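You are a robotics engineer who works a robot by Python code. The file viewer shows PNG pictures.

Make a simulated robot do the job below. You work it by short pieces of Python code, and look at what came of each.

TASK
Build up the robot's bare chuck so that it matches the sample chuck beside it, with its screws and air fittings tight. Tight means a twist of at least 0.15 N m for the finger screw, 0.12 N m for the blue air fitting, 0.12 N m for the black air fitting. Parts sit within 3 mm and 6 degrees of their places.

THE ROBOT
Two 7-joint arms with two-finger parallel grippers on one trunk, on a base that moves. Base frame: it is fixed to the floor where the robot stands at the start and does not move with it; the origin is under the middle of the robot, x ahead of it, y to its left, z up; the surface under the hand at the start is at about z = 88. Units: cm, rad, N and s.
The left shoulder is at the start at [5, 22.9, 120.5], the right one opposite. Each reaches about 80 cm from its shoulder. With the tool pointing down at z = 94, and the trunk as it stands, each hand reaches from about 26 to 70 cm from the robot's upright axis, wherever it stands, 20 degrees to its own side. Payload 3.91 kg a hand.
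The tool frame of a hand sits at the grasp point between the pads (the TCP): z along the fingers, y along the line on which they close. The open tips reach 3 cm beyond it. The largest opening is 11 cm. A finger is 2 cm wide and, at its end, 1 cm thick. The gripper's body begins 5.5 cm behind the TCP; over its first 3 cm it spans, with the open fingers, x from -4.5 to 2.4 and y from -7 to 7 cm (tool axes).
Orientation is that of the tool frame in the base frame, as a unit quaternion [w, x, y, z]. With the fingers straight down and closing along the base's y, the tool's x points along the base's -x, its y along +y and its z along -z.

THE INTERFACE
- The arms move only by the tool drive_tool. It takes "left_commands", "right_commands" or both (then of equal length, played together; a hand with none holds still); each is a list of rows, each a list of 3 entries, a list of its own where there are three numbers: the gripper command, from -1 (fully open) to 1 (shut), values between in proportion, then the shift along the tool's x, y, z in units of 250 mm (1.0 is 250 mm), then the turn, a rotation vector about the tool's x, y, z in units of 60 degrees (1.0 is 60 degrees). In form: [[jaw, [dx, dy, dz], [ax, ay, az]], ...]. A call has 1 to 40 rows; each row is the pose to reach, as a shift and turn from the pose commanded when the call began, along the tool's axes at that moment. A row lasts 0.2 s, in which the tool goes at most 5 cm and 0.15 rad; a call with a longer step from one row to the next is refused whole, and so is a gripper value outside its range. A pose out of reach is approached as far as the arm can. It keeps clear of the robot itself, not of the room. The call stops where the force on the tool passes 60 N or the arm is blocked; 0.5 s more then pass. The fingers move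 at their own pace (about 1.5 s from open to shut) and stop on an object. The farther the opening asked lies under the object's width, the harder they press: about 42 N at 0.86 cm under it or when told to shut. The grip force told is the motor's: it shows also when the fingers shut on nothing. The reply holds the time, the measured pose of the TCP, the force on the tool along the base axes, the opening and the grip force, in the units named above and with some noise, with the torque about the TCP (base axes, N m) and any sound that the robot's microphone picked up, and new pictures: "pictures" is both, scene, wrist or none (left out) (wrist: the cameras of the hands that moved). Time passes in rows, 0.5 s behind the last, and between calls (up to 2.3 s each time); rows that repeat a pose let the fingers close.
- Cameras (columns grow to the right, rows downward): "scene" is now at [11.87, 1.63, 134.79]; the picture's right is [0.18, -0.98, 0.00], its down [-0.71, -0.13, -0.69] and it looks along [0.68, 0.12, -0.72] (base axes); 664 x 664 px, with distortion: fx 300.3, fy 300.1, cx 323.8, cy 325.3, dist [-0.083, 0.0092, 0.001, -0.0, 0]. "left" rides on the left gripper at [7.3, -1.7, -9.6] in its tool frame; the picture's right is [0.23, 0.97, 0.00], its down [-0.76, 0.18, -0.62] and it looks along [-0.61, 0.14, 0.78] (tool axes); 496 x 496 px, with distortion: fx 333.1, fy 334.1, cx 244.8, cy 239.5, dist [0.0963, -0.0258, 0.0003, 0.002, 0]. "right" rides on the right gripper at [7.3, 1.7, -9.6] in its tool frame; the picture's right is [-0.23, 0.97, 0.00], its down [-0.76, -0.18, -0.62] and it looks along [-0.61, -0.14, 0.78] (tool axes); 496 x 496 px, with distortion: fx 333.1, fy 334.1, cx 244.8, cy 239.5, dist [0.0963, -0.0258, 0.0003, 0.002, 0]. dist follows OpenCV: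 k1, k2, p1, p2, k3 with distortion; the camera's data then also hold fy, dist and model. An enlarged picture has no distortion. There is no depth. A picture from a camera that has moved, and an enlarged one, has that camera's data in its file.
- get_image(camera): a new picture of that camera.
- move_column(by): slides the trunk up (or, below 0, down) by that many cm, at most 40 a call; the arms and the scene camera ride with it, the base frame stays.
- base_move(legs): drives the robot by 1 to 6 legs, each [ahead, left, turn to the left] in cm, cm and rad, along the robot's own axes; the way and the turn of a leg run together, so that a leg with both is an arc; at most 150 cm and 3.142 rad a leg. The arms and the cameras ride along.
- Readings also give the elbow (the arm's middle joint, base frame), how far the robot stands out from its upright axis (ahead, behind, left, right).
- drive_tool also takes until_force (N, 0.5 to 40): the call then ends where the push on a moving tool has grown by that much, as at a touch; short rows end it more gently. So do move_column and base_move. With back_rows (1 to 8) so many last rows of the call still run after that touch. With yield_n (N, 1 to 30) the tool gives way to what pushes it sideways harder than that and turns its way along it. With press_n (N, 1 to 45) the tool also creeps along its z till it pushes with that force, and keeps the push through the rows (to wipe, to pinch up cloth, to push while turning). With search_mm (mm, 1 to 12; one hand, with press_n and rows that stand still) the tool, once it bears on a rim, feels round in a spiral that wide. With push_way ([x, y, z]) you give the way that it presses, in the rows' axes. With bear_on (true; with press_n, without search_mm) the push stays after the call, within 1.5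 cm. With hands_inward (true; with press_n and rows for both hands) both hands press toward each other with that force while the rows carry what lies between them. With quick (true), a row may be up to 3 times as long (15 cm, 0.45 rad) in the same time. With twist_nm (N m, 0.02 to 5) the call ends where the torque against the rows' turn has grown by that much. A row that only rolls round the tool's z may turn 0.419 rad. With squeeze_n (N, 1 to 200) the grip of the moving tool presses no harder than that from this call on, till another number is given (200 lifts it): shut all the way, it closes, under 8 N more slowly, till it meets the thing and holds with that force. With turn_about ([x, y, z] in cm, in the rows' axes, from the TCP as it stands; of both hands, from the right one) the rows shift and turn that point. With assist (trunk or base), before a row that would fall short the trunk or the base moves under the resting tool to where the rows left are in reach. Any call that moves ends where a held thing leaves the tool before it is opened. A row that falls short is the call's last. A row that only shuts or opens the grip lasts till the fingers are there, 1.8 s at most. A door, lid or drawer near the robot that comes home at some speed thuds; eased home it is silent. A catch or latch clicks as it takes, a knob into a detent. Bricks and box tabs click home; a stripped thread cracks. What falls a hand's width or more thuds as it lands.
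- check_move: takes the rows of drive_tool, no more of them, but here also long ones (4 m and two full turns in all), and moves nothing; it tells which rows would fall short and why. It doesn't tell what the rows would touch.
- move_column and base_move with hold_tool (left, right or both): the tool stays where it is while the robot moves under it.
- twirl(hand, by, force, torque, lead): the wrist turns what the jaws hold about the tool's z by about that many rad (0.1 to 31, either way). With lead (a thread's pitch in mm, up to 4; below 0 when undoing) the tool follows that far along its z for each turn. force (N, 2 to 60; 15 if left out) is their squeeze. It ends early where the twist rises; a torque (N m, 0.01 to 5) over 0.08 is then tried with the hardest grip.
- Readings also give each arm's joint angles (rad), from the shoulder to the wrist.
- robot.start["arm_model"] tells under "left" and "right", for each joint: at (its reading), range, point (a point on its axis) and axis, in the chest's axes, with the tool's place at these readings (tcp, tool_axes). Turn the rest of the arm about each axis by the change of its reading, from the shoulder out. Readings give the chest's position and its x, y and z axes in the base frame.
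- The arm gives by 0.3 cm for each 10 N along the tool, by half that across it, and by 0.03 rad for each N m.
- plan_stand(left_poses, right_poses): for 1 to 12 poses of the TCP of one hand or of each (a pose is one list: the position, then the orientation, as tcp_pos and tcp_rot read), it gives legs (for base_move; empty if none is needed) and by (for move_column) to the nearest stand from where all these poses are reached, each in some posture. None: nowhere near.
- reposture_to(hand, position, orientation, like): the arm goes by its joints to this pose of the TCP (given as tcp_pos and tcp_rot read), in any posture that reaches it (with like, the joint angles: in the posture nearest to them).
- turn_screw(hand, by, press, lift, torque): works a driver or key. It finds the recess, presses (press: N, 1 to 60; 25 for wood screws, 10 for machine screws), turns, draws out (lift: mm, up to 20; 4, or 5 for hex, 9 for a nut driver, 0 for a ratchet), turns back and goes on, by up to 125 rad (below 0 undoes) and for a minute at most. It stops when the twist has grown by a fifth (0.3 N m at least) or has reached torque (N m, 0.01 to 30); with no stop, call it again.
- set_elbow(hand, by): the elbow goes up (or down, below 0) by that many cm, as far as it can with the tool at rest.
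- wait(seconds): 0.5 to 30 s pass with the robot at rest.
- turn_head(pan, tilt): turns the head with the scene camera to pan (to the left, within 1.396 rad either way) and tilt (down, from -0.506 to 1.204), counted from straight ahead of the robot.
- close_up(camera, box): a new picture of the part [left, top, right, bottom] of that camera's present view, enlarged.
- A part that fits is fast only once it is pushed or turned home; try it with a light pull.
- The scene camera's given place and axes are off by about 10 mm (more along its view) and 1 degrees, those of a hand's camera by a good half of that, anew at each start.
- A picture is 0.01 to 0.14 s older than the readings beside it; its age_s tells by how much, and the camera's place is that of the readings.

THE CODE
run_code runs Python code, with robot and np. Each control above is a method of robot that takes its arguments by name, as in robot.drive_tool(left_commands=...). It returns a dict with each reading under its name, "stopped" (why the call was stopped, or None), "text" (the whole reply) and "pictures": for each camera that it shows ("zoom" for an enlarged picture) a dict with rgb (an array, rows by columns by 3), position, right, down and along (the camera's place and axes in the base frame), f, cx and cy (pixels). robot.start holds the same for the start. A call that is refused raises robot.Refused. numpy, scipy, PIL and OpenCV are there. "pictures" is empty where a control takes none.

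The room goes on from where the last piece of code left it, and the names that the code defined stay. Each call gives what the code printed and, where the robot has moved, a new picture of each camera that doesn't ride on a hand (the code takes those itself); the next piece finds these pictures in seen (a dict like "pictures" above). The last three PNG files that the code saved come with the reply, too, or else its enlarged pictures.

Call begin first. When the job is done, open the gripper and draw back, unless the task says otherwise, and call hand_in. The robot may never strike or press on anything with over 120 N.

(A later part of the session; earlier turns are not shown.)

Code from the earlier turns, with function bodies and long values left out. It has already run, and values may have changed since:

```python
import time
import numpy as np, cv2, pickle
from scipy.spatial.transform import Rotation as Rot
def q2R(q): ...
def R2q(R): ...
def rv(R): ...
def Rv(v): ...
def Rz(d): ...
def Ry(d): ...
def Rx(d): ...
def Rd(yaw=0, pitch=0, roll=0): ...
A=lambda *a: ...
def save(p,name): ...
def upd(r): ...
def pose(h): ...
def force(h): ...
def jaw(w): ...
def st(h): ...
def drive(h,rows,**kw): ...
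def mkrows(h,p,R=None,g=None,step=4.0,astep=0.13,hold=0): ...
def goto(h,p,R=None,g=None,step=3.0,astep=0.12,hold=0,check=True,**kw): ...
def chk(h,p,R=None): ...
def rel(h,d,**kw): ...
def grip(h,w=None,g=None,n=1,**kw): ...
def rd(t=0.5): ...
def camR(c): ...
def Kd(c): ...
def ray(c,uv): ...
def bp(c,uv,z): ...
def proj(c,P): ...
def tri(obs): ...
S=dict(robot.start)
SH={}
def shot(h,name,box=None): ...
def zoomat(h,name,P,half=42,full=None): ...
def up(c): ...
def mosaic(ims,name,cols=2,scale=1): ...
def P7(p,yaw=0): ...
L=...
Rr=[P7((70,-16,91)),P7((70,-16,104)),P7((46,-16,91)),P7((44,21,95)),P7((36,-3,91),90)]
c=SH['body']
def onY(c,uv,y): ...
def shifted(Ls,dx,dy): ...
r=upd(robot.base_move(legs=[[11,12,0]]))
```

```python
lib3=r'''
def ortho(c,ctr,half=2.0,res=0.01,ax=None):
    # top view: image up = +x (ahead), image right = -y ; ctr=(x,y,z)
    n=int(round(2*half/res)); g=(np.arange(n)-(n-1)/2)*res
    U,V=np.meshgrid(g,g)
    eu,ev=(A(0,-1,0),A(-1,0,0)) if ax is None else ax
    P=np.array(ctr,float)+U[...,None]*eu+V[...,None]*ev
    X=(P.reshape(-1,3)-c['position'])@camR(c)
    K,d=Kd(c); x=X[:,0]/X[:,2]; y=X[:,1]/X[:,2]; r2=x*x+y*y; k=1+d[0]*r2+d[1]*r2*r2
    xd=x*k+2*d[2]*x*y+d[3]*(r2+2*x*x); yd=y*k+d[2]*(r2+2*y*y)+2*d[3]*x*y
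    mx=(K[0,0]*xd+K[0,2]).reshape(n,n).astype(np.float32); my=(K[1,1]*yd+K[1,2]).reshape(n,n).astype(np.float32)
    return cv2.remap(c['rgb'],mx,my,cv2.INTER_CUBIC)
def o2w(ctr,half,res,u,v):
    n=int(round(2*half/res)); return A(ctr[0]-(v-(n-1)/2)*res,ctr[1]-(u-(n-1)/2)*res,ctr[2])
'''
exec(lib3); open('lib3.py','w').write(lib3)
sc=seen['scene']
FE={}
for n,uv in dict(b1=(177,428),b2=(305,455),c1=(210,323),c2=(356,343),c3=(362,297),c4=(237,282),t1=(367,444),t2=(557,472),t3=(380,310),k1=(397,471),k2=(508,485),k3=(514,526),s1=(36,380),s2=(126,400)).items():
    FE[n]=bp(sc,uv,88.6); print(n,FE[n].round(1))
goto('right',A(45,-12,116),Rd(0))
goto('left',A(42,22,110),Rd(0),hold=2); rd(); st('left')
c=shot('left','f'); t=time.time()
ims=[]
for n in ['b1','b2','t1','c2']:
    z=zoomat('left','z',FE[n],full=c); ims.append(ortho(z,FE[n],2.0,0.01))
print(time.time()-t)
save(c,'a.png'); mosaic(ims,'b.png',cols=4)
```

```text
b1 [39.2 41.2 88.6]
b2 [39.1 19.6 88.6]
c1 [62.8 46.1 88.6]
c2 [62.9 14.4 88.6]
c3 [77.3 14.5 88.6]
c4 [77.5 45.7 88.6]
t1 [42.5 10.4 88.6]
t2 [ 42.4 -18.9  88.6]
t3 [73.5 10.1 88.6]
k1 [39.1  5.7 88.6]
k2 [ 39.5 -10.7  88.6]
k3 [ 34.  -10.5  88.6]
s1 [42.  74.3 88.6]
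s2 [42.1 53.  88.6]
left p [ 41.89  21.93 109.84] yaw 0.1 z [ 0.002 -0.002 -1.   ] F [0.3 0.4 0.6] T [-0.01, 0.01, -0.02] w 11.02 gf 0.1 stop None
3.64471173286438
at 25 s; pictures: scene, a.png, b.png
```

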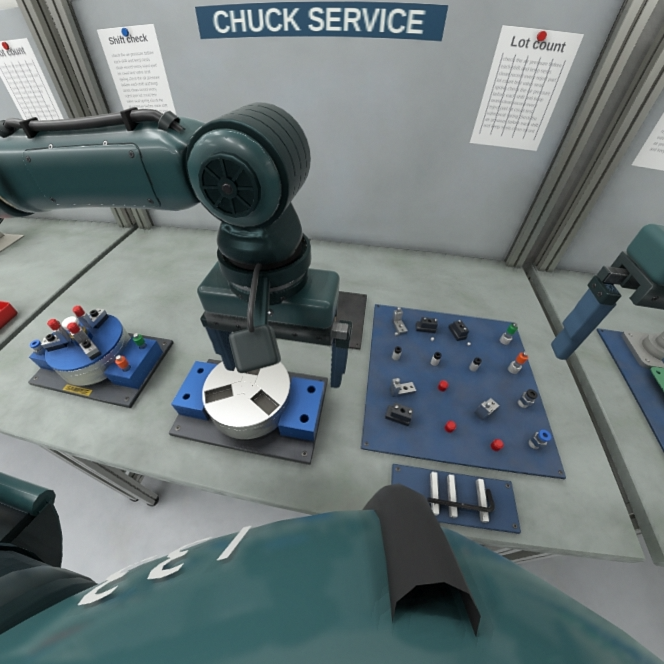

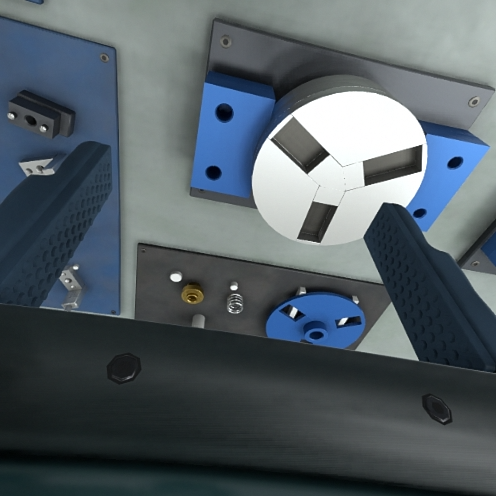

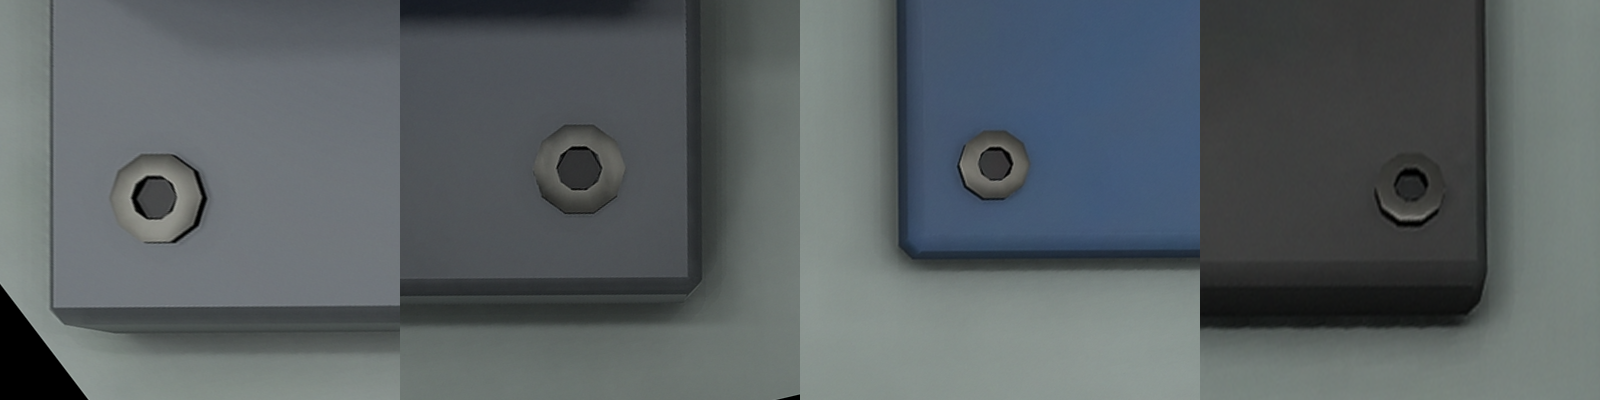

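```python
lib4=r'''
def ringfind(im,radii,sign=1,sig=1.2,win=None):
    g=cv2.GaussianBlur(cv2.cvtColor(im,cv2.COLOR_RGB2GRAY).astype(np.float32),(0,0),sig)
    gx=cv2.Sobel(g,cv2.CV_32F,1,0)/8; gy=cv2.Sobel(g,cv2.CV_32F,0,1)/8
    m=np.sqrt(gx*gx+gy*gy); w=1/(m+1.5); gx*=w; gy*=w
    best=None
    for r in radii:
        n=int(r+4); Y,X=np.mgrid[-n:n+1,-n:n+1].astype(np.float32); d=np.sqrt(X*X+Y*Y)+1e-6
        k=np.exp(-(d-r)**2/2); k/=k.sum()
        s=sign*(cv2.filter2D(gx,-1,k*X/d)+cv2.filter2D(gy,-1,k*Y/d))
        if win is not None:
            H=s.shape[0]; mk=np.zeros_like(s); mk[H//2-win:H//2+win,H//2-win:H//2+win]=1; s=s*mk
        s[:2]=0;s[-2:]=0;s[:,:2]=0;s[:,-2:]=0
        v,u=np.unravel_index(np.argmax(s),s.shape)
        if best is None or s[v,u]>best[0]:
            if not(0<v<s.shape[0]-1 and 0<u<s.shape[1]-1): continue
            du=0.5*(s[v,u-1]-s[v,u+1])/(s[v,u-1]-2*s[v,u]+s[v,u+1]-1e-9); dv=0.5*(s[v-1,u]-s[v+1,u])/(s[v-1,u]-2*s[v,u]+s[v+1,u]-1e-9)
            best=(float(s[v,u]),u+du,v+dv,r)
    return best
def visible(h,c,P,m=15):
    X=(P-c['position'])@camR(c)
    if X[2]<5 or np.hypot(X[0],X[1])/X[2]>0.95: return False
    u,v=proj(c,P)
    if h=='right': u=490-u
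    if not(m<u<496-m and m<v<300+u*0.13-m): return False
    return True
def marks(h,names,maxd=45):
    c=shot(h,'f'); out=[]
    for n in names:
        P=FE[n]
        if not visible(h,c,P) or np.linalg.norm(P-c['position'])>maxd: continue
        z=zoomat(h,'z',P,full=c); im=ortho(z,P,1.5,0.0125)
        b=ringfind(im,np.arange(12,20,1.0))
        if b is None or b[0]<0.42: continue
        W=o2w(P,1.5,0.0125,b[1],b[2]); d=(W-z['position'])@camR(z); d/=np.linalg.norm(d)
        im=im.copy(); cv2.circle(im,(int(round(b[1])),int(round(b[2]))),int(b[3]),(255,0,0),1)
        out.append(dict(h=h,n=n,d=d,cp=z.get('pos0',z['position']).copy(),cR=z.get('R0',camR(z)),tp=z.get('tp'),tR=z.get('tR'),sc=b[0],r=b[3],im=im,W=W))
    return out
'''
exec(lib4); open('lib4.py','w').write(lib4)
OB=[]
names=['b1','b2','c1','c2','c3','c4','t1','t3','k1','s2']
poses=[((42,22,110),(0,0,0)),((41,18,105),(0,-10,0)),((44,22,106),(-50,0,0)),((42,28,108),(-90,10,0)),((40,18,108),(-30,20,10)),((42,20,107),(40,0,0)),((40,22,108),(70,10,0)),((42,30,114),(10,-12,-15)),((52,28,110),(0,5,10))]
for p,a in poses:
    t=chk('left',A(*p),Rd(*a))
    if 'every row' not in t: print(p,a,t); continue
    goto('left',A(*p),Rd(*a),hold=2); rd(1.0)
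    o=marks('left',names); OB+=o; print(p,a,[(x['n'],round(x['sc'],2)) for x in o])
mosaic([o['im'] for o in OB],'a.png',cols=10,scale=0.6)
```

```text
(42, 22, 110) (0, 0, 0) [('b1', 0.91), ('b2', 0.85), ('c2', 0.81), ('t1', 0.86)]
(41, 18, 105) (0, -10, 0) [('b2', 0.86), ('t1', 0.85), ('k1', 0.84)]
(44, 22, 106) (-50, 0, 0) [('b2', 0.84), ('c2', 0.81), ('t1', 0.83), ('k1', 0.46)]
(42, 28, 108) (-90, 10, 0) [('b2', 0.85), ('c2', 0.47), ('t1', 0.85), ('k1', 0.83)]
(40, 18, 108) (-30, 20, 10) [('c2', 0.82), ('t1', 0.86)]
(42, 20, 107) (40, 0, 0) [('b2', 0.84), ('c2', 0.51)]
(40, 22, 108) (70, 10, 0) [('b1', 0.89)]
(42, 30, 114) (10, -12, -15) [('b1', 0.86), ('b2', 0.86), ('t1', 0.86)]
(52, 28, 110) (0, 5, 10) [('c1', 0.82), ('c2', 0.83)]
at 51 s; pictures: scene, a.png
```

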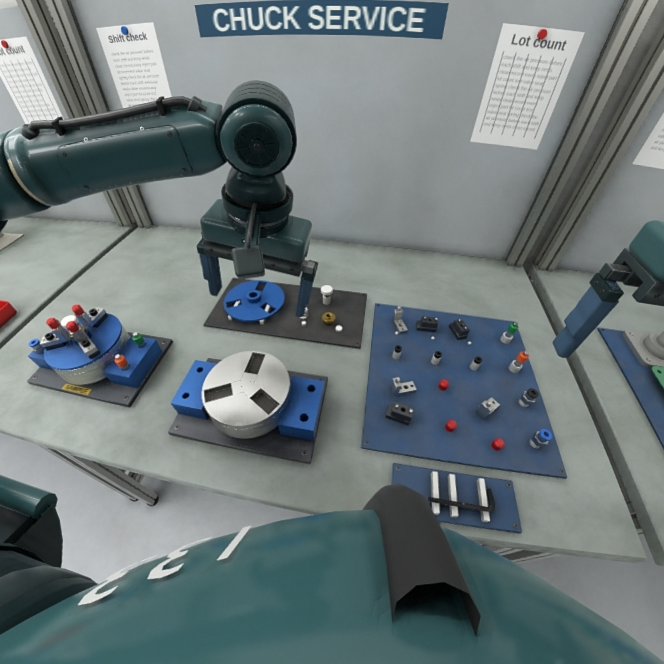

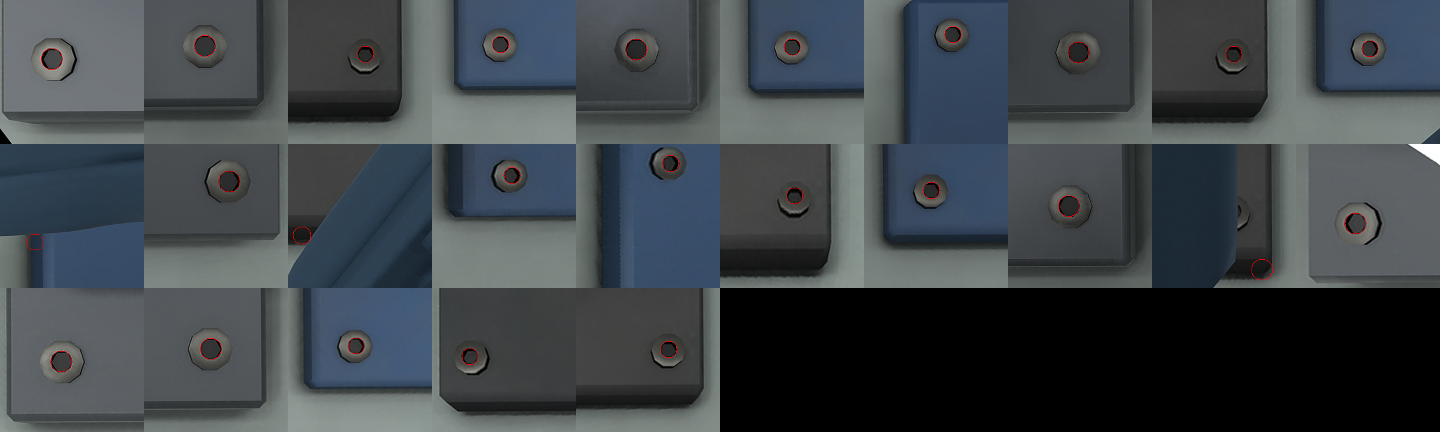

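```python
OB=[o for o in OB if o['sc']>0.7]
goto('left',A(48,50,116),Rd(0))
names=['b1','b2','c2','c3','t1','t2','t3','k1','k2']
poses=[((44,0,110),(0,-5,0)),((42,14,106),(0,-10,0)),((44,12,106),(50,0,0)),((42,8,108),(90,10,0)),((40,14,108),(30,20,-10)),((43,14,107),(-40,0,0)),((42,8,108),(-70,10,0)),((42,0,114),(-10,-12,15)),((42,-12,108),(0,-8,0)),((58,8,108),(0,5,0)),((44,26,110),(30,-5,0))]
for p,a in poses:
    t=chk('right',A(*p),Rd(*a))
    if 'every row' not in t: print(p,a,t); continue
    goto('right',A(*p),Rd(*a),hold=2); rd(1.0)
    o=[x for x in marks('right',names) if x['sc']>0.65]; OB+=o; print(p,a,[(x['n'],round(x['sc'],2)) for x in o])
from scipy.optimize import least_squares
def solve(OB,verbose=True):
    fn=sorted({o['n'] for o in OB}); 
    def unpack(x): return {'left':x[:6],'right':x[6:12]},{n:x[12+3*i:15+3*i] for i,n in enumerate(fn)}
    def res(x,pr=True):
        M,F=unpack(x); r=[]
        for o in OB:
            m=M[o['h']]; p=o['cp']+o['cR']@m[:3]; R=o['cR']@Rv(m[3:])
            v=R@o['d']; w=F[o['n']]-p; r.append(w-v*(w@v))
        r=np.concatenate(r)
        if pr: r=np.r_[r,[0.01*(F[n][2]-88.6) for n in fn]]
        return r
    x0=np.r_[np.zeros(12),np.concatenate([FE[n] for n in fn])]
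    s=least_squares(res,x0,loss='soft_l1',f_scale=0.05); M,F=unpack(s.x)
    r=res(s.x,False).reshape(-1,3)
    if verbose:
        print('rms',np.sqrt((r**2).sum(1).mean()))
        for h in M: print(h,M[h][:3].round(3),np.degrees(M[h][3:]).round(3))
        for n in fn: print(n,F[n].round(3),sum(o['n']==n for o in OB))
        print(np.linalg.norm(r,axis=1).round(3))
        C=np.linalg.inv(s.jac.T@s.jac)*(r**2).sum()/(2*len(r)-len(x0)); print('sd',np.sqrt(np.diag(C))[:12].round(4))
    return M,F
M,F=solve(OB)
```

```text
(44, 0, 110) (0, -5, 0) [('c2', 0.81), ('t1', 0.85), ('t2', 0.84), ('k1', 0.83), ('k2', 0.85)]
(42, 14, 106) (0, -10, 0) [('b2', 0.84), ('t1', 0.86), ('k1', 0.76)]
(44, 12, 106) (50, 0, 0) [('b2', 0.87), ('c2', 0.79), ('t1', 0.84)]
(42, 8, 108) (90, 10, 0) [('b2', 0.88), ('c2', 0.81), ('t1', 0.87)]
(40, 14, 108) (30, 20, -10) [('c2', 0.81)]
(43, 14, 107) (-40, 0, 0) [('t1', 0.84), ('k1', 0.81)]
(42, 8, 108) (-70, 10, 0) [('k1', 0.81), ('k2', 0.83)]
(42, 0, 114) (-10, -12, 15) [('t1', 0.86), ('t2', 0.85), ('k1', 0.85), ('k2', 0.84)]
(42, -12, 108) (0, -8, 0) [('t2', 0.82), ('k2', 0.8)]
(58, 8, 108) (0, 5, 0) [('c2', 0.82), ('c3', 0.78)]
(44, 26, 110) (30, -5, 0) [('b1', 0.87)]
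rms 0.10032260022550082
left [ 0.147 -0.036  0.559] [ 0.134 -0.658  0.078]
right [-0.006 -0.292 -0.171] [-0.764  0.072  0.282]
b1 [39.608 40.831 89.047] 4
b2 [39.643 19.667 89.23 ] 9
c1 [62.948 46.306 88.614] 1
c2 [62.929 14.064 88.721] 9
c3 [78.485 14.053 88.619] 1
k1 [39.895  5.553 88.746] 7
k2 [ 39.792 -10.81   88.703] 4
t1 [43.002 10.507 88.771] 12
t2 [ 42.915 -19.957  88.345] 3
[0.189 0.103 0.031 0.1   0.098 0.058 0.087 0.11  0.215 0.121 0.068 0.041
 0.06  0.025 0.041 0.17  0.196 0.134 0.2   0.157 0.006 0.055 0.015 0.07
 0.045 0.045 0.071 0.033 0.019 0.032 0.097 0.11  0.131 0.146 0.138 0.113
 0.151 0.118 0.099 0.054 0.034 0.023 0.03  0.018 0.025 0.032 0.07  0.032
 0.007 0.137]
sd [0.2448 0.2506 0.1687 0.0065 0.0065 0.0049 0.1777 0.2512 0.1406 0.0068
 0.0052 0.0034]
at 86 s; pictures: scene, 276_zoom.png, 281_zoom.png, 282_zoom.png
```

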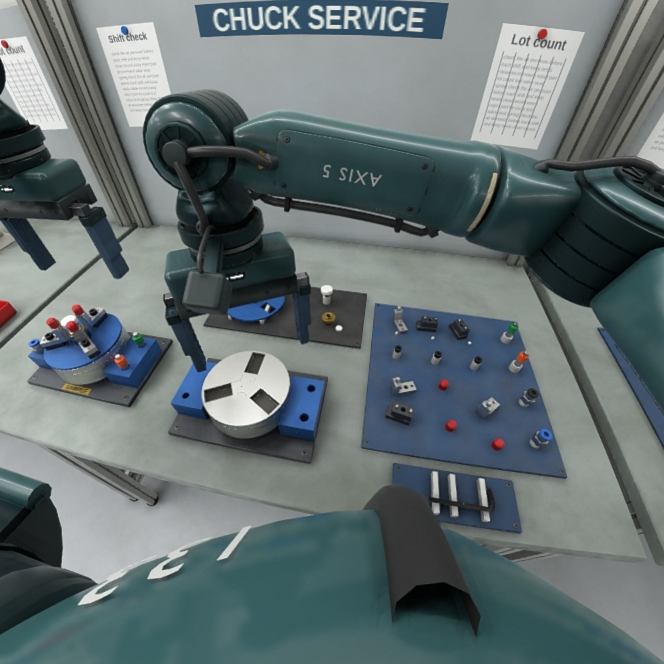

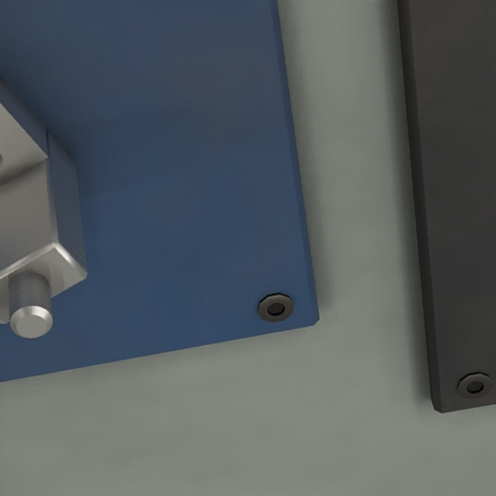

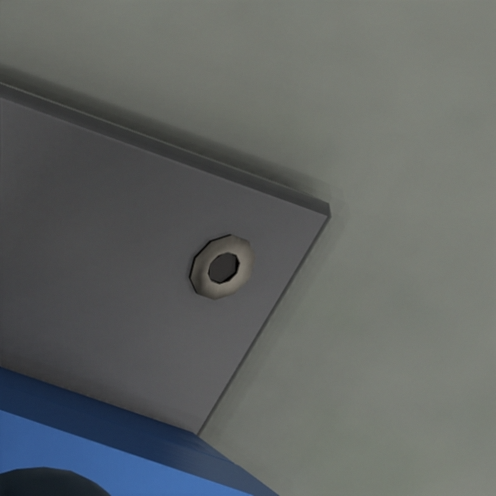

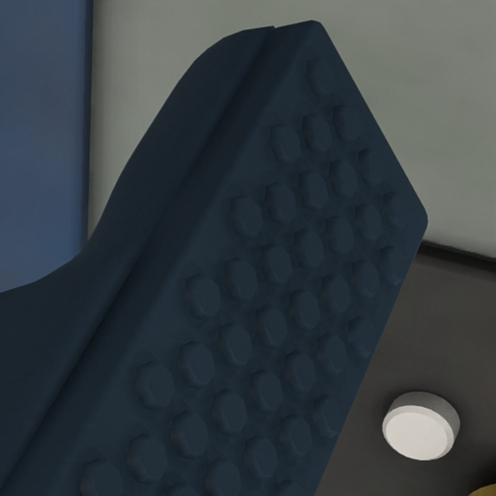

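```python
def tiny(): save(np.zeros((8,8,3),np.uint8),'t.png')
for h in ['left','right']:
    print('----',h)
    o=[x for x in OB if x['h']==h]
    try: solve(o)
    except Exception as e: print(e)
AM=robot.start['arm_model']
def fk(h,q,S_=None):
    m=AM[h]; R=np.eye(3); t=np.zeros(3)
    for i in range(7):
        Ri=Rv(np.array(m['axis'][i])/np.linalg.norm(m['axis'][i])*(q[i]-m['at'][i])); p=np.array(m['point'][i])
        t=t+R@(p-Ri@p); R=R@Ri
    p=R@np.array(m['tcp'])+t; Rt=R@np.array(m['tool_axes']).T
    S_=S_ or S; C=np.array(S_['chest axes']).T
    return np.array(S_['chest position'])+C@p, C@Rt
for h in ['left','right']:
    p,R=fk(h,S[h+'_joint angles']); p0,R0=pose(h); print(h,p-p0,rv(R0.T@R))
for i in range(4):
    rd(0.5); c=shot('right','f'); print(S['right_tcp_pos'],S['right_tcp_rot'],S['right_joint angles'],c['position'],c['along'],S['chest position'])
tiny()
```

```text
---- left
rms 0.0951550014531456
left [-0.043 -0.264  0.31 ] [-0.272 -0.51   0.178]
right [ 1.008  0.992 -0.708] [ -61.954   77.406 -153.735]
b1 [39.496 40.791 89.103] 3
b2 [39.508 19.572 89.069] 6
c1 [62.986 46.318 88.614] 1
c2 [62.749 13.974 88.884] 4
k1 [39.827  5.231 88.614] 2
t1 [42.904 10.378 88.729] 6
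[0.218 0.161 0.102 0.126 0.086 0.095 0.001 0.136 0.135 0.161 0.051 0.038
 0.001 0.028 0.054 0.018 0.021 0.052 0.055 0.048 0.006 0.061]
Singular matrix
---- right
rms 0.05535741167000095
left [-0.    -1.256 -0.48 ] [-34.029  29.855  35.427]
right [ 0.042 -0.111 -0.138] [-0.475  0.002  0.434]
b1 [39.804 41.239 88.602] 1
b2 [39.74  19.734 89.152] 3
c2 [63.241 14.193 88.376] 5
c3 [78.499 14.04  88.619] 1
k1 [39.92   5.594 88.694] 5
k2 [ 39.797 -10.772  88.707] 4
t1 [43.056 10.574 88.643] 6
t2 [ 42.893 -19.92   88.346] 3
[0.017 0.031 0.032 0.012 0.064 0.033 0.068 0.037 0.139 0.058 0.139 0.04
 0.097 0.036 0.058 0.013 0.048 0.029 0.031 0.03  0.036 0.027 0.03  0.006
 0.058 0.054 0.007 0.003]
Singular matrix
left [-0.04142656  0.01761287 -0.02530666] [-0.00029453 -0.00307124  0.00037258]
right [ 0.03113591 -0.03042468  0.01352052] [ 0.0002196   0.00233423 -0.00083234]
[43.87, 26.19, 110.02] [-0.039, -0.26, 0.965, -0.012] [1.717, -0.199, -1.424, 1.435, -1.368, 1.744, -2.004] [ 37.49  24.45 120.33] [ 0.5409  0.146  -0.8283] [11.08, 12.09, 120.02]
[43.87, 26.19, 110.02] [-0.039, -0.26, 0.965, -0.012] [1.717, -0.199, -1.424, 1.435, -1.368, 1.744, -2.004] [ 37.49  24.45 120.33] [ 0.5409  0.146  -0.8283] [11.08, 12.09, 120.02]
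[43.87, 26.2, 110.02] [-0.039, -0.26, 0.965, -0.012] [1.717, -0.199, -1.424, 1.435, -1.368, 1.744, -2.004] [ 37.49  24.45 120.33] [ 0.5409  0.1461 -0.8283] [11.08, 12.09, 120.02]
[43.87, 26.2, 110.02] [-0.039, -0.26, 0.965, -0.012] [1.717, -0.199, -1.424, 1.435, -1.368, 1.744, -2.004] [ 37.48  24.45 120.33] [ 0.5409  0.1461 -0.8283] [11.08, 12.09, 120.02]
at 88 s; pictures: scene, t.png
```

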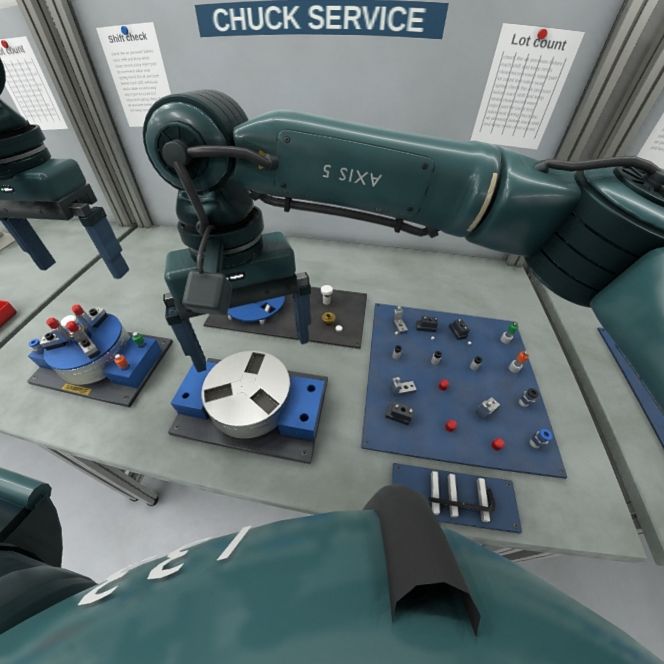

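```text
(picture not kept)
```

```python
for n in F: FE[n]=F[n].copy()
for n in ['t2','c1','c3','c2','k1','k2','t1']: FE[n][2]=88.65
FE['t3']=A(74.6,10.5,88.65); FE['t4']=A(74.5,-19.9,88.65); FE['c4']=A(78.5,46.3,88.65); FE['k3']=A(34.2,-10.8,88.65); FE['k4']=A(34.2,5.55,88.65)
FE['s1']=A(42.4,74,89.1); FE['s2']=A(42.4,52.8,89.1)
OB2=[]; PID=[0]
def collect(h,poses,names):
    for p,a in poses:
        t=chk(h,A(*p),Rd(*a))
        if 'every row' not in t: print(p,a,'short'); continue
        rows=mkrows(h,A(*p),Rd(*a),None,3.0,0.12,0)
        q0=np.array(S[h+'_joint angles'])
        goto(h,A(*p),Rd(*a),hold=2); rd(1.0)
        o=[x for x in marks(h,names,maxd=48) if x['sc']>0.68]
        PID[0]+=1
        for x in o:
            x['q']=np.array(S[h+'_joint angles']); x['dq']=x['q']-q0; x['chest']=np.array(S['chest position']); x['cax']=np.array(S['chest axes']); x['pid']=PID[0]
        OB2.extend(o); print(p,a,[x['n'] for x in o])
allm=list(FE)
poses=[((44,26,112),(0,-8,0)),((50,28,114),(40,0,0)),((44,14,116),(20,-8,0)),((42,12,104),(0,-12,0)),((44,14,105),(60,0,0)),((42,10,112),(95,5,0)),((44,0,114),(0,-10,0)),((42,-2,112),(-45,-5,0)),((42,6,108),(-85,10,0)),((40,-6,104),(0,-15,0)),((62,-8,110),(0,0,0)),((64,6,108),(10,0,0)),((62,10,110),(50,0,0)),((56,14,114),(0,5,10)),((44,-4,118),(10,-8,-12)),((40,-4,108),(-120,5,0)),((42,4,110),(-30,-10,15)),((44,-14,114),(30,-10,0))]
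collect('right',poses,allm)
tiny()
```

```text
(44, 26, 112) (0, -8, 0) ['b2', 'c2', 't1', 'k1']
(50, 28, 114) (40, 0, 0) ['b1', 'c1', 'c2']
(44, 14, 116) (20, -8, 0) ['b2', 'c2', 't1', 'k1']
(42, 12, 104) (0, -12, 0) ['b2', 't1', 'k1', 'k4']
(44, 14, 105) (60, 0, 0) ['b2', 't1', 't3']
(42, 10, 112) (95, 5, 0) ['b2', 'c2', 't1']
(44, 0, 114) (0, -10, 0) ['c2', 't1', 't2', 'k1', 'k2', 'k3']
(42, -2, 112) (-45, -5, 0) ['t2', 'k2', 'k3']
(42, 6, 108) (-85, 10, 0) ['t2', 'k1', 'k2', 'k3', 'k4']
(40, -6, 104) (0, -15, 0) ['k1', 'k2', 'k3', 'k4']
(62, -8, 110) (0, 0, 0) ['t4']
(64, 6, 108) (10, 0, 0) ['c2', 'c3', 't3']
(62, 10, 110) (50, 0, 0) ['c2', 'c3', 't3']
(56, 14, 114) (0, 5, 10) ['c2', 'c3', 't3']
(44, -4, 118) (10, -8, -12) ['t1', 't2', 'k1', 'k2']
(40, -4, 108) (-120, 5, 0) ['k2', 'k3']
(42, 4, 110) (-30, -10, 15) ['t1', 'k1', 'k3', 'k4']
(44, -14, 114) (30, -10, 0) ['t2', 'k1', 'k2']
at 148 s; pictures: scene, t.png
```

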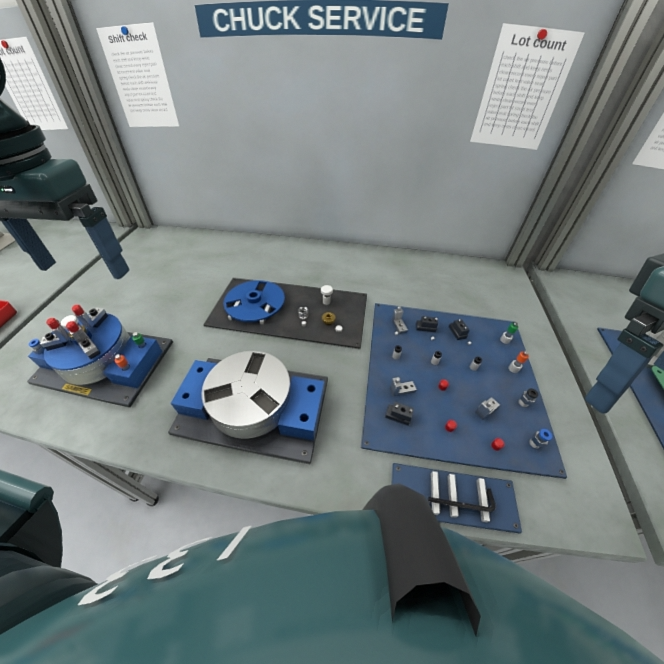

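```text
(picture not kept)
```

```python
goto('right',A(42,-22,116),Rd(0))
poses=[((46,48,114),(0,-10,0)),((44,44,112),(-40,0,0)),((44,30,116),(0,-10,0)),((42,30,108),(0,-12,0)),((44,30,110),(-60,0,0)),((42,32,112),(-100,8,0)),((42,28,112),(55,0,0)),((42,20,112),(90,10,0)),((42,14,106),(0,-10,0)),((42,6,112),(-20,-10,0)),((44,14,110),(-70,0,0)),((62,18,110),(0,0,0)),((66,30,112),(0,0,0)),((64,42,108),(10,0,0)),((62,26,110),(-50,0,0)),((54,24,116),(0,5,10)),((42,24,112),(10,-12,-15)),((42,22,104),(-20,-10,0)),((44,38,108),(25,-8,8))]
collect('left',poses,allm)
pickle.dump(OB2,open('ob2.pkl','wb'))
tiny()
```

```text
(46, 48, 114) (0, -10, 0) ['b1', 'c1', 's2']
(44, 44, 112) (-40, 0, 0) ['b1', 'c1']
(44, 30, 116) (0, -10, 0) ['b1', 'b2', 'c2', 't1', 's2']
(42, 30, 108) (0, -12, 0) ['b1', 'b2', 's2']
(44, 30, 110) (-60, 0, 0) ['b2', 'c2', 't1']
(42, 32, 112) (-100, 8, 0) ['b2', 'c2', 't1', 'k1', 'k4']
(42, 28, 112) (55, 0, 0) ['b1', 'c1', 's2']
(42, 20, 112) (90, 10, 0) ['b1', 'b2']
(42, 14, 106) (0, -10, 0) ['b2', 't1', 'k1']
(42, 6, 112) (-20, -10, 0) ['b2', 'c2', 't1', 'k1', 'k2', 'k3', 'k4']
(44, 14, 110) (-70, 0, 0) ['c2', 't1', 't3', 'k1', 'k2', 'k4']
(62, 18, 110) (0, 0, 0) ['c2', 'c3', 't3']
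(66, 30, 112) (0, 0, 0) ['c1', 'c4', 't3']
(64, 42, 108) (10, 0, 0) ['c1', 'c4']
(62, 26, 110) (-50, 0, 0) ['c2', 'c3', 't3']
(54, 24, 116) (0, 5, 10) ['c1', 'c2']
(42, 24, 112) (10, -12, -15) ['b1', 'b2', 'c2', 't1', 'k1']
(42, 22, 104) (-20, -10, 0) ['b2']
(44, 38, 108) (25, -8, 8) ['b1', 'c1', 's2']
at 208 s; pictures: scene, t.png
```

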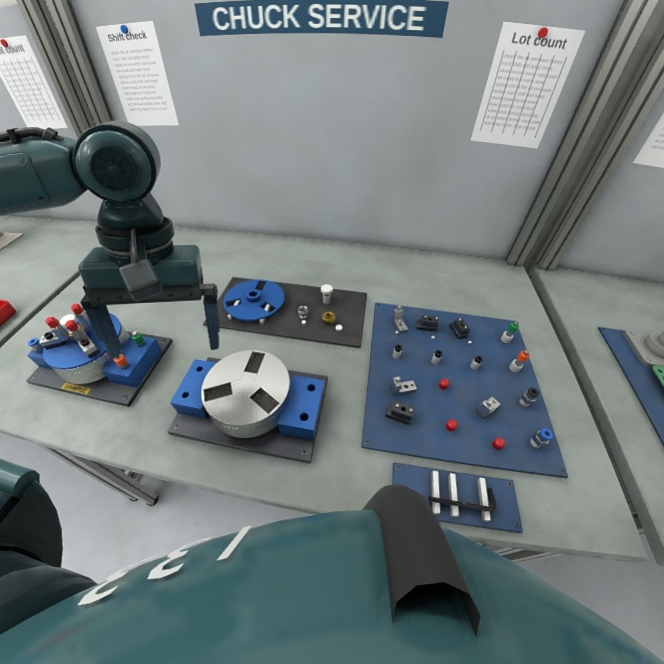

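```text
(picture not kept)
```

```python
def axes(h,q,chest,cax):
    m=AM[h]; R=np.eye(3); t=np.zeros(3); ax=[]; pt=[]; C=np.array(cax).T
    for i in range(7):
        a=np.array(m['axis'][i]); a=a/np.linalg.norm(a); p=np.array(m['point'][i])
        ax.append(C@R@a); pt.append(chest+C@(R@p+t))
        Ri=Rv(a*(q[i]-m['at'][i])); t=t+R@(p-Ri@p); R=R@Ri
    tcp=chest+C@(R@np.array(m['tcp'])+t)
    ax=np.array(ax); pt=np.array(pt)
    ms=[(2.0,(pt[1]+pt[3])/2,2),(1.5,(pt[3]+pt[5])/2,4),(2.0,(pt[5]+tcp)/2,7)]
    tau=np.array([sum(ax[i]@np.cross((c-pt[i])/100,A(0,0,-9.8*mm)) for mm,c,k in ms if i<=k) for i in range(7)])
    return ax,pt,tau
for o in OB2: o['ax'],o['pt'],o['tau']=axes(o['h'],o['q'],o['chest'],o['cax'])
def fit(OB,off=True,sag=False,back=False,intr=False,flat=True,verbose=True):
    fn=sorted({o['n'] for o in OB}); NP=6+7+7+7+3
    H=np.array([o['h']=='right' for o in OB]).astype(int); cp=np.array([o['cp'] for o in OB]); cR=np.array([o['cR'] for o in OB]); d=np.array([o['d'] for o in OB])
    ax=np.array([o['ax'] for o in OB]); pt=np.array([o['pt'] for o in OB]); tau=np.array([o['tau'] for o in OB]); sg=np.array([np.tanh(o['dq']/0.01) for o in OB]); fi=np.array([fn.index(o['n']) for o in OB])
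    J=np.cross(ax,cp[:,None,:]-pt)
    def res(x,pr=True):
        P=x[:2*NP].reshape(2,NP)[H]; F=x[2*NP:].reshape(-1,3)
        dq=P[:,6:13]*off+P[:,13:20]*tau*sag+P[:,20:27]*sg*back
        w=np.einsum('ni,nij->nj',dq,ax); p=cp+np.einsum('ni,nij->nj',dq,J)
        R=Rot.from_rotvec(w).as_matrix()@cR
        p=p+np.einsum('nij,nj->ni',R,P[:,:3]); R=R@Rot.from_rotvec(P[:,3:6]).as_matrix()
        dd=d.copy()
        if intr: dd[:,:2]*=(1+P[:,27:28]); dd/=np.linalg.norm(dd,axis=1)[:,None]
        v=np.einsum('nij,nj->ni',R,dd); W=F[fi]-p; r=W-v*(W*v).sum(1)[:,None]
        if not pr: return r
        PP=x[:2*NP].reshape(2,NP); s0=0.02
        pri=np.r_[(PP[:,:3]/0.4).ravel(),(PP[:,3:6]/0.008).ravel(),(PP[:,6:13]/0.004).ravel(),(PP[:,13:20]/0.001).ravel(),(PP[:,20:27]/0.002).ravel(),(PP[:,27:]/0.005).ravel()]*s0
        fl=[]
        if flat:
            for grp in (['b1','b2','s2'],['c1','c2','c3','c4'],['t1','t2','t3','t4'],['k1','k2','k3','k4']):
                z=F[[fn.index(n) for n in grp if n in fn],2]; fl+=list((z-z.mean())*3)
        return np.r_[r.ravel(),pri,fl]
    x0=np.r_[np.zeros(2*NP),np.concatenate([FE[n] for n in fn])]
    s=least_squares(res,x0,loss='soft_l1',f_scale=0.06,x_scale='jac'); r=res(s.x,False); e=np.linalg.norm(r,axis=1)
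    print('off',off,'sag',sag,'back',back,'intr',intr,'rms L %.3f R %.3f'%(np.sqrt((e[H==0]**2).mean()),np.sqrt((e[H==1]**2).mean())),'max %.3f'%e.max())
    PP=s.x[:2*NP].reshape(2,NP); F={n:s.x[2*NP+3*i:2*NP+3*i+3] for i,n in enumerate(fn)}
    if verbose:
        for k in range(2): print(' cam',PP[k,:3].round(3),np.degrees(PP[k,3:6]).round(2),'off',(PP[k,6:13]*1000).round(1),'sag',(PP[k,13:20]*1000).round(2),'back',(PP[k,20:27]*1000).round(2),'f',PP[k,27].round(4))
    return PP,F,e
np.set_printoptions(suppress=True,linewidth=200)
for kw in [dict(off=False),dict(),dict(sag=True),dict(back=True),dict(intr=True),dict(sag=True,back=True,intr=True)]:
    PP,F,e=fit(OB2,**kw)
for n in F: print(n,F[n].round(3))
tiny()
```

```text
off False sag False back False intr False rms L 0.080 R 0.075 max 0.164
 cam [-0.029 -0.429  0.422] [-0.6  -0.33  0.12] off [ 0. -0.  0. -0.  0.  0. -0.] sag [-0. -0.  0. -0.  0. -0.  0.] back [-0.  0. -0.  0. -0.  0. -0.] f 0.0
 cam [ 0.107 -0.031 -0.186] [-0.3  -0.02 -0.08] off [ 0. -0.  0.  0.  0. -0.  0.] sag [ 0.  0. -0.  0.  0. -0.  0.] back [-0. -0. -0. -0.  0.  0.  0.] f -0.0
off True sag False back False intr False rms L 0.066 R 0.066 max 0.176
 cam [-0.098 -0.462  0.441] [-0.56 -0.19 -0.07] off [ 2.   0.  -0.8  0.7 -0.7  1.3 -4.5] sag [-0.  0.  0.  0. -0.  0.  0.] back [-0.  0.  0. -0.  0. -0. -0.] f -0.0
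 cam [ 0.034  0.017 -0.235] [-0.3   0.12 -0.01] off [ 0.2 -2.2 -2.4 -0.3 -0.9  1.2  2.3] sag [ 0.  0.  0. -0. -0.  0. -0.] back [ 0. -0.  0. -0. -0.  0.  0.] f 0.0
off True sag True back False intr False rms L 0.061 R 0.063 max 0.175
 cam [-0.126 -0.315  0.383] [-0.46 -0.2  -0.05] off [ 6.6  1.8  5.6  1.6 -0.7  1.5 -2.9] sag [ 0.08  0.51  0.96  0.41 -2.19 -1.66  0.  ] back [ 0. -0. -0. -0. -0.  0.  0.] f -0.0
 cam [ 0.037 -0.002 -0.275] [-0.38  0.14 -0.03] off [ 0.2 -2.6  1.2 -0.6 -0.3  1.7  2.3] sag [-0.17 -0.39  0.26  0.15  0.43 -0.23 -0.  ] back [ 0. -0.  0.  0.  0.  0.  0.] f 0.0
off True sag False back True intr False rms L 0.061 R 0.054 max 0.164
 cam [-0.146 -0.415  0.309] [-0.63 -0.18 -0.04] off [-0.4  0.6 -0.3  2.5 -1.3  1.2 -2.4] sag [-0.  0. -0. -0. -0. -0.  0.] back [ 0.99 -0.33  0.5  -0.6   1.06  0.98 -0.1 ] f 0.0
 cam [ 0.015  0.03  -0.441] [-0.49  0.12  0.1 ] off [-2.7 -2.7 -3.9  0.2 -0.8 -0.   0.9] sag [-0. -0. -0. -0.  0.  0.  0.] back [ 0.03  0.89  1.2  -0.19  0.59  0.53 -0.07] f 0.0
off True sag False back False intr True rms L 0.066 R 0.066 max 0.176
 cam [-0.099 -0.461  0.416] [-0.56 -0.19 -0.07] off [ 2.   0.1 -0.8  0.7 -0.7  1.3 -4.6] sag [-0. -0. -0.  0.  0.  0. -0.] back [-0.  0.  0.  0.  0. -0.  0.] f -0.0007
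 cam [ 0.033  0.02  -0.273] [-0.3   0.12 -0.01] off [ 0.3 -2.2 -2.4 -0.4 -0.8  1.3  2.3] sag [ 0. -0. -0. -0.  0.  0. -0.] back [-0.  0. -0. -0.  0.  0.  0.] f -0.0013
off True sag True back True intr True rms L 0.055 R 0.051 max 0.161
 cam [-0.165 -0.322  0.229] [-0.52 -0.2   0.02] off [ 6.9  1.8  2.3  3.3 -0.2  1.9 -1.5] sag [ 0.13  0.84  0.49  0.26 -0.9   0.05  0.  ] back [ 1.04 -0.54  0.47 -0.49  0.99  0.8  -0.86] f -0.0026
 cam [ 0.006  0.024 -0.488] [-0.6   0.15  0.13] off [-8.9 -2.7  2.3 -0.4 -2.1  1.3  1.1] sag [-0.46 -0.54  0.55  0.1   0.34 -0.75 -0.  ] back [ 0.07  0.88  1.54 -0.15  0.78  0.57 -0.24] f 0.0014
b1 [39.608 40.792 89.259]
b2 [39.587 19.682 89.258]
c1 [62.971 46.412 88.981]
c2 [62.941 14.07  88.97 ]
c3 [78.349 14.064 88.976]
c4 [78.336 46.503 88.977]
k1 [39.882  5.529 88.898]
k2 [ 39.873 -10.872  88.897]
k3 [ 34.471 -10.864  88.901]
k4 [34.51   5.538 88.896]
s2 [42.582 52.61  89.261]
t1 [42.978 10.504 88.911]
t2 [ 42.973 -19.9    88.912]
t3 [75.385 10.462 88.911]
t4 [ 75.467 -19.779  88.911]
at 208 s; pictures: t.png
```

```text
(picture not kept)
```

```python
from scipy.sparse import lil_matrix
def fit2(OB,sj=0.0012,s0=0.008):
    fn=sorted({o['n'] for o in OB}); pids=sorted({o['pid'] for o in OB}); NP=13+7
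    H=np.array([o['h']=='right' for o in OB]).astype(int); cp=np.array([o['cp'] for o in OB]); cR=np.array([o['cR'] for o in OB]); d=np.array([o['d'] for o in OB])
    ax=np.array([o['ax'] for o in OB]); pt=np.array([o['pt'] for o in OB]); fi=np.array([fn.index(o['n']) for o in OB]); pi=np.array([pids.index(o['pid']) for o in OB]); sg=np.array([np.tanh(o['dq']/0.01) for o in OB])
    J=np.cross(ax,cp[:,None,:]-pt); nF=3*len(fn)
    def res(x,pr=True):
        PP=x[:2*NP].reshape(2,NP); P=PP[H]; F=x[2*NP:2*NP+nF].reshape(-1,3); E=x[2*NP+nF:].reshape(-1,7)
        dq=P[:,6:13]+E[pi]+P[:,13:20]*sg
        w=np.einsum('ni,nij->nj',dq,ax); p=cp+np.einsum('ni,nij->nj',dq,J)
        R=Rot.from_rotvec(w).as_matrix()@cR
        p=p+np.einsum('nij,nj->ni',R,P[:,:3]); R=R@Rot.from_rotvec(P[:,3:6]).as_matrix()
        v=np.einsum('nij,nj->ni',R,d); W=F[fi]-p; r=W-v*(W*v).sum(1)[:,None]
        if not pr: return r
        pri=np.r_[(PP[:,:3]/0.4).ravel(),(PP[:,3:6]/0.008).ravel(),(PP[:,6:13]/0.002).ravel(),(PP[:,13:20]/0.001).ravel(),(E/sj).ravel()]*s0
        fl=[]
        for grp in (['b1','b2','s2'],['c1','c2','c3','c4'],['t1','t2','t3','t4'],['k1','k2','k3','k4']):
            z=F[[fn.index(n) for n in grp if n in fn],2]; fl+=list((z-z.mean())*3)
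        return np.r_[r.ravel(),pri,fl]
    x0=np.r_[np.zeros(2*NP),np.concatenate([FE[n] for n in fn]),np.zeros(7*len(pids))]
    s=least_squares(res,x0,x_scale='jac'); r=res(s.x,False); e=np.linalg.norm(r,axis=1)
    PP=s.x[:2*NP].reshape(2,NP); F={n:s.x[2*NP+3*i:2*NP+3*i+3] for i,n in enumerate(fn)}; E=s.x[2*NP+nF:].reshape(-1,7)
    C=np.linalg.inv(s.jac.T@s.jac)*s0**2; sd=np.sqrt(np.diag(C))
    print('rms',np.sqrt((e**2).mean()).round(4),'max',e.max().round(3),'E rms',(1000*E.std(0)).round(2))
    for k in range(2): print(' cam',PP[k,:3].round(3),np.degrees(PP[k,3:6]).round(2),'sd',sd[k*NP:k*NP+3].round(3),np.degrees(sd[k*NP+3:k*NP+6]).round(2),'off',(PP[k,6:13]*1000).round(1),'back',(PP[k,13:20]*1000).round(2))
    return PP,F,e
PP,F,e=fit2(OB2)
for n in F: print(n,F[n].round(3))
print(e.round(3))
tiny()
```

```text
rms 0.005 max 0.012 E rms [0.67 0.44 0.62 0.56 0.84 0.88 0.41]
 cam [-0.108 -0.259  0.322] [-0.4  -0.38  0.14] sd [0.026 0.049 0.061] [0.04 0.08 0.11] off [ 0.1  2.5 -1.1  1.3 -1.1  0.4 -0.4] back [-0.17 -0.34  0.17 -0.23  0.3  -0.   -0.03]
 cam [ 0.057 -0.015 -0.278] [-0.35  0.09  0.11] sd [0.028 0.053 0.063] [0.06 0.08 0.11] off [-0.7 -0.1  0.4  1.5 -0.9  1.7  0.1] back [-0.15  0.25  0.15 -0.17 -0.61 -0.31 -0.32]
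b1 [39.531 40.872 89.12 ]
b2 [39.562 19.718 89.12 ]
c1 [62.889 46.489 88.722]
c2 [62.953 14.125 88.721]
c3 [78.357 14.126 88.721]
c4 [78.267 46.53  88.721]
k1 [39.873  5.524 88.721]
k2 [ 39.879 -10.884  88.721]
k3 [ 34.475 -10.885  88.721]
k4 [34.476  5.524 88.722]
s2 [42.507 52.647 89.119]
t1 [42.966 10.523 88.718]
t2 [ 42.987 -19.906  88.719]
t3 [75.36  10.527 88.719]
t4 [ 75.325 -19.693  88.718]
[0.004 0.003 0.003 0.003 0.004 0.003 0.003 0.002 0.005 0.002 0.004 0.004 0.002 0.003 0.006 0.002 0.002 0.002 0.003 0.005 0.004 0.006 0.006 0.006 0.006 0.005 0.003 0.008 0.006 0.004 0.004 0.001 0.004
 0.005 0.005 0.002 0.003 0.004 0.004 0.002 0.004 0.004 0.005 0.001 0.002 0.002 0.004 0.006 0.005 0.001 0.004 0.008 0.003 0.008 0.01  0.005 0.004 0.004 0.006 0.001 0.004 0.001 0.005 0.004 0.006 0.003
 0.001 0.008 0.007 0.006 0.009 0.009 0.007 0.002 0.006 0.004 0.005 0.002 0.007 0.002 0.003 0.004 0.005 0.005 0.003 0.003 0.005 0.004 0.003 0.003 0.003 0.01  0.006 0.004 0.005 0.002 0.005 0.008 0.006
 0.006 0.007 0.003 0.005 0.002 0.005 0.005 0.003 0.006 0.004 0.002 0.006 0.006 0.006 0.006 0.002 0.002 0.007 0.005 0.012 0.007 0.004 0.006 0.001 0.005 0.004 0.007]
at 208 s; pictures: t.png
```

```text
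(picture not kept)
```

```python
for n in F: FE[n]=F[n].copy()
CAL={'left':PP[0].copy(),'right':PP[1].copy()}
NOM={}
for h in CAL:
    o=[x for x in OB2 if x['h']==h]
    NOM[h]=(np.mean([x['tR'].T@(x['cp']-x['tp']) for x in o],0),Rot.from_matrix(np.array([x['tR'].T@x['cR'] for x in o])).mean().as_matrix())
    print(NOM[h])
pickle.dump((FE,CAL,NOM),open('cal.pkl','wb'))
lib5=r'''
EQ={'left':(None,np.zeros(7)),'right':(None,np.zeros(7))}
def curE(h):
    t,E=EQ[h]
    return E if t is not None and np.abs(np.array(S[h+'_joint angles'])-t).max()<0.0025 else np.zeros(7)
def corr(h,p,R,E=None,axpt=None):
    ax,pt=axpt if axpt is not None else axes(h,S[h+'_joint angles'],np.array(S['chest position']),S['chest axes'])[:2]
    dq=CAL[h][6:13]+(curE(h) if E is None else E)
    return p+dq@np.cross(ax,p-pt), Rv(dq@ax)@R
def setcam(c,p,R): c['position']=p; c['right'],c['down'],c['along']=R.T
def orthoR(R):
    u,s,v=np.linalg.svd(R); return u@v
def shot(h,name,box=None):
    if box is None: c=robot.get_image(camera=h)['pictures'][h]
    else: c=robot.close_up(camera=h,box=[int(round(b)) for b in box])['pictures']['zoom']
    c=dict(c); c['cam']=h; c['pos0']=np.array(c['position']); c['R0']=orthoR(camR(c))
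    if h!='scene':
        p,R=corr(h,c['pos0'],c['R0'])
        c['tR']=R@NOM[h][1].T; c['tp']=p-c['tR']@NOM[h][0]
        R0=c['R0']@NOM[h][1].T; c['rtp']=c['pos0']-R0@NOM[h][0]; c['rtR']=R0
        setcam(c,p+R@CAL[h][:3],R@Rv(CAL[h][3:6]))
    elif 'scene' in CAL:
        setcam(c,c['pos0']+c['R0']@CAL[h][:3],c['R0']@Rv(CAL[h][3:6]))
    SH[name]=c
    return c
def refine(h,names=None,maxd=48,verbose=True):
    EQ[h]=(None,np.zeros(7))
    ob=[x for x in marks(h,names or list(FE),maxd) if x['sc']>0.68 and np.linalg.norm(x['W']-FE[x['n']])<0.5]
    if not ob:
        if verbose: print('no marks')
        return 0
    axpt=axes(h,S[h+'_joint angles'],np.array(S['chest position']),S['chest axes'])[:2]
    def res(E):
        r=[]
        for o in ob:
            p,R=corr(h,o['cp'],o['cR'],E,axpt); p=p+R@CAL[h][:3]; v=R@Rv(CAL[h][3:6])@o['d']; w=FE[o['n']]-p; r.append(w-v*(w@v))
        return np.r_[np.concatenate(r)/0.012,E/0.0012]
    s=least_squares(res,np.zeros(7),x_scale=0.001); EQ[h]=(np.array(S[h+'_joint angles']),s.x)
    p=pose(h)[0]; d=corr(h,p,np.eye(3),s.x,axpt)[0]-corr(h,p,np.eye(3),np.zeros(7),axpt)[0]
    if verbose: print('refine',h,[o['n'] for o in ob],'shift',d.round(3),'res',(np.abs(s.fun[:-7]).max()*0.012).round(3))
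    return len(ob)
def tpose(h):
    c=shot(h,'_t'); return c['tp'],c['tR']
def tgo(h,p,R,**kw):
    # go so that the calibrated (true) tool pose is p,R
    p0,R0=pose(h); p1,R1=corr(h,p0,R0,E=kw.pop('E',None))
    return goto(h,np.array(p,float)-(p1-p0),R0@R1.T@R,**kw)
def look(h,P,yaw=0,pitch=0,D=10,roll=0,ref=True):
    R=Rd(yaw,pitch,roll); p=np.array(P,float)-R[:,2]*D
    t=chk(h,p,R)
    if 'every row' not in t: print(t); return False
    goto(h,p,R,hold=2); rd(0.8)
    if ref: refine(h)
    return True
def grid(im,ctr,half,res,step=1.0):
    im=np.ascontiguousarray(im).copy(); n=im.shape[0]
    for x in np.arange(np.ceil((ctr[0]-half)/step)*step,ctr[0]+half,step):
        v=int(round((n-1)/2-(x-ctr[0])/res)); cv2.line(im,(0,v),(12,v),(255,255,0),1); cv2.putText(im,'%g'%round(x,2),(14,v+4),0,0.4,(255,255,0),1)
    for y in np.arange(np.ceil((ctr[1]-half)/step)*step,ctr[1]+half,step):
        u=int(round((n-1)/2-(y-ctr[1])/res)); cv2.line(im,(u,0),(u,12),(255,255,0),1); cv2.putText(im,'%g'%round(y,2),(u-8,24),0,0.4,(255,255,0),1)
    return im
'''
exec(lib5); open('lib5.py','w').write(lib5)
CH=A(46.5,30.3,94)
look('left',CH,0,-12,D=12); c=shot('left','c1f'); z1=zoomat('left','c1',CH,half=95,full=c)
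look('left',CH,-50,15,D=12); c=shot('left','c2f'); z2=zoomat('left','c2',CH,half=95,full=c)
mosaic([z1,z2],'a.png',scale=1.5)
```

```text
(array([ 7.32169682, -1.7430219 , -9.57031701]), array([[ 0.22747519, -0.76183881, -0.60651188],
       [ 0.97378383,  0.17814757,  0.14145136],
       [ 0.00028548, -0.62278814,  0.78239047]]))
(array([ 7.25215623,  1.77072004, -9.64932242]), array([[-0.22734936, -0.76158522, -0.60687743],
       [ 0.97381324, -0.1779245 , -0.14152965],
       [-0.00019148, -0.62316195,  0.7820928 ]]))
refine left ['b1', 'c1'] shift [-0.021 -0.007 -0.011] res 0.002
refine left ['b2', 'c2'] shift [ 0.063  0.049 -0.027] res 0.015
at 213 s; pictures: scene, a.png
```

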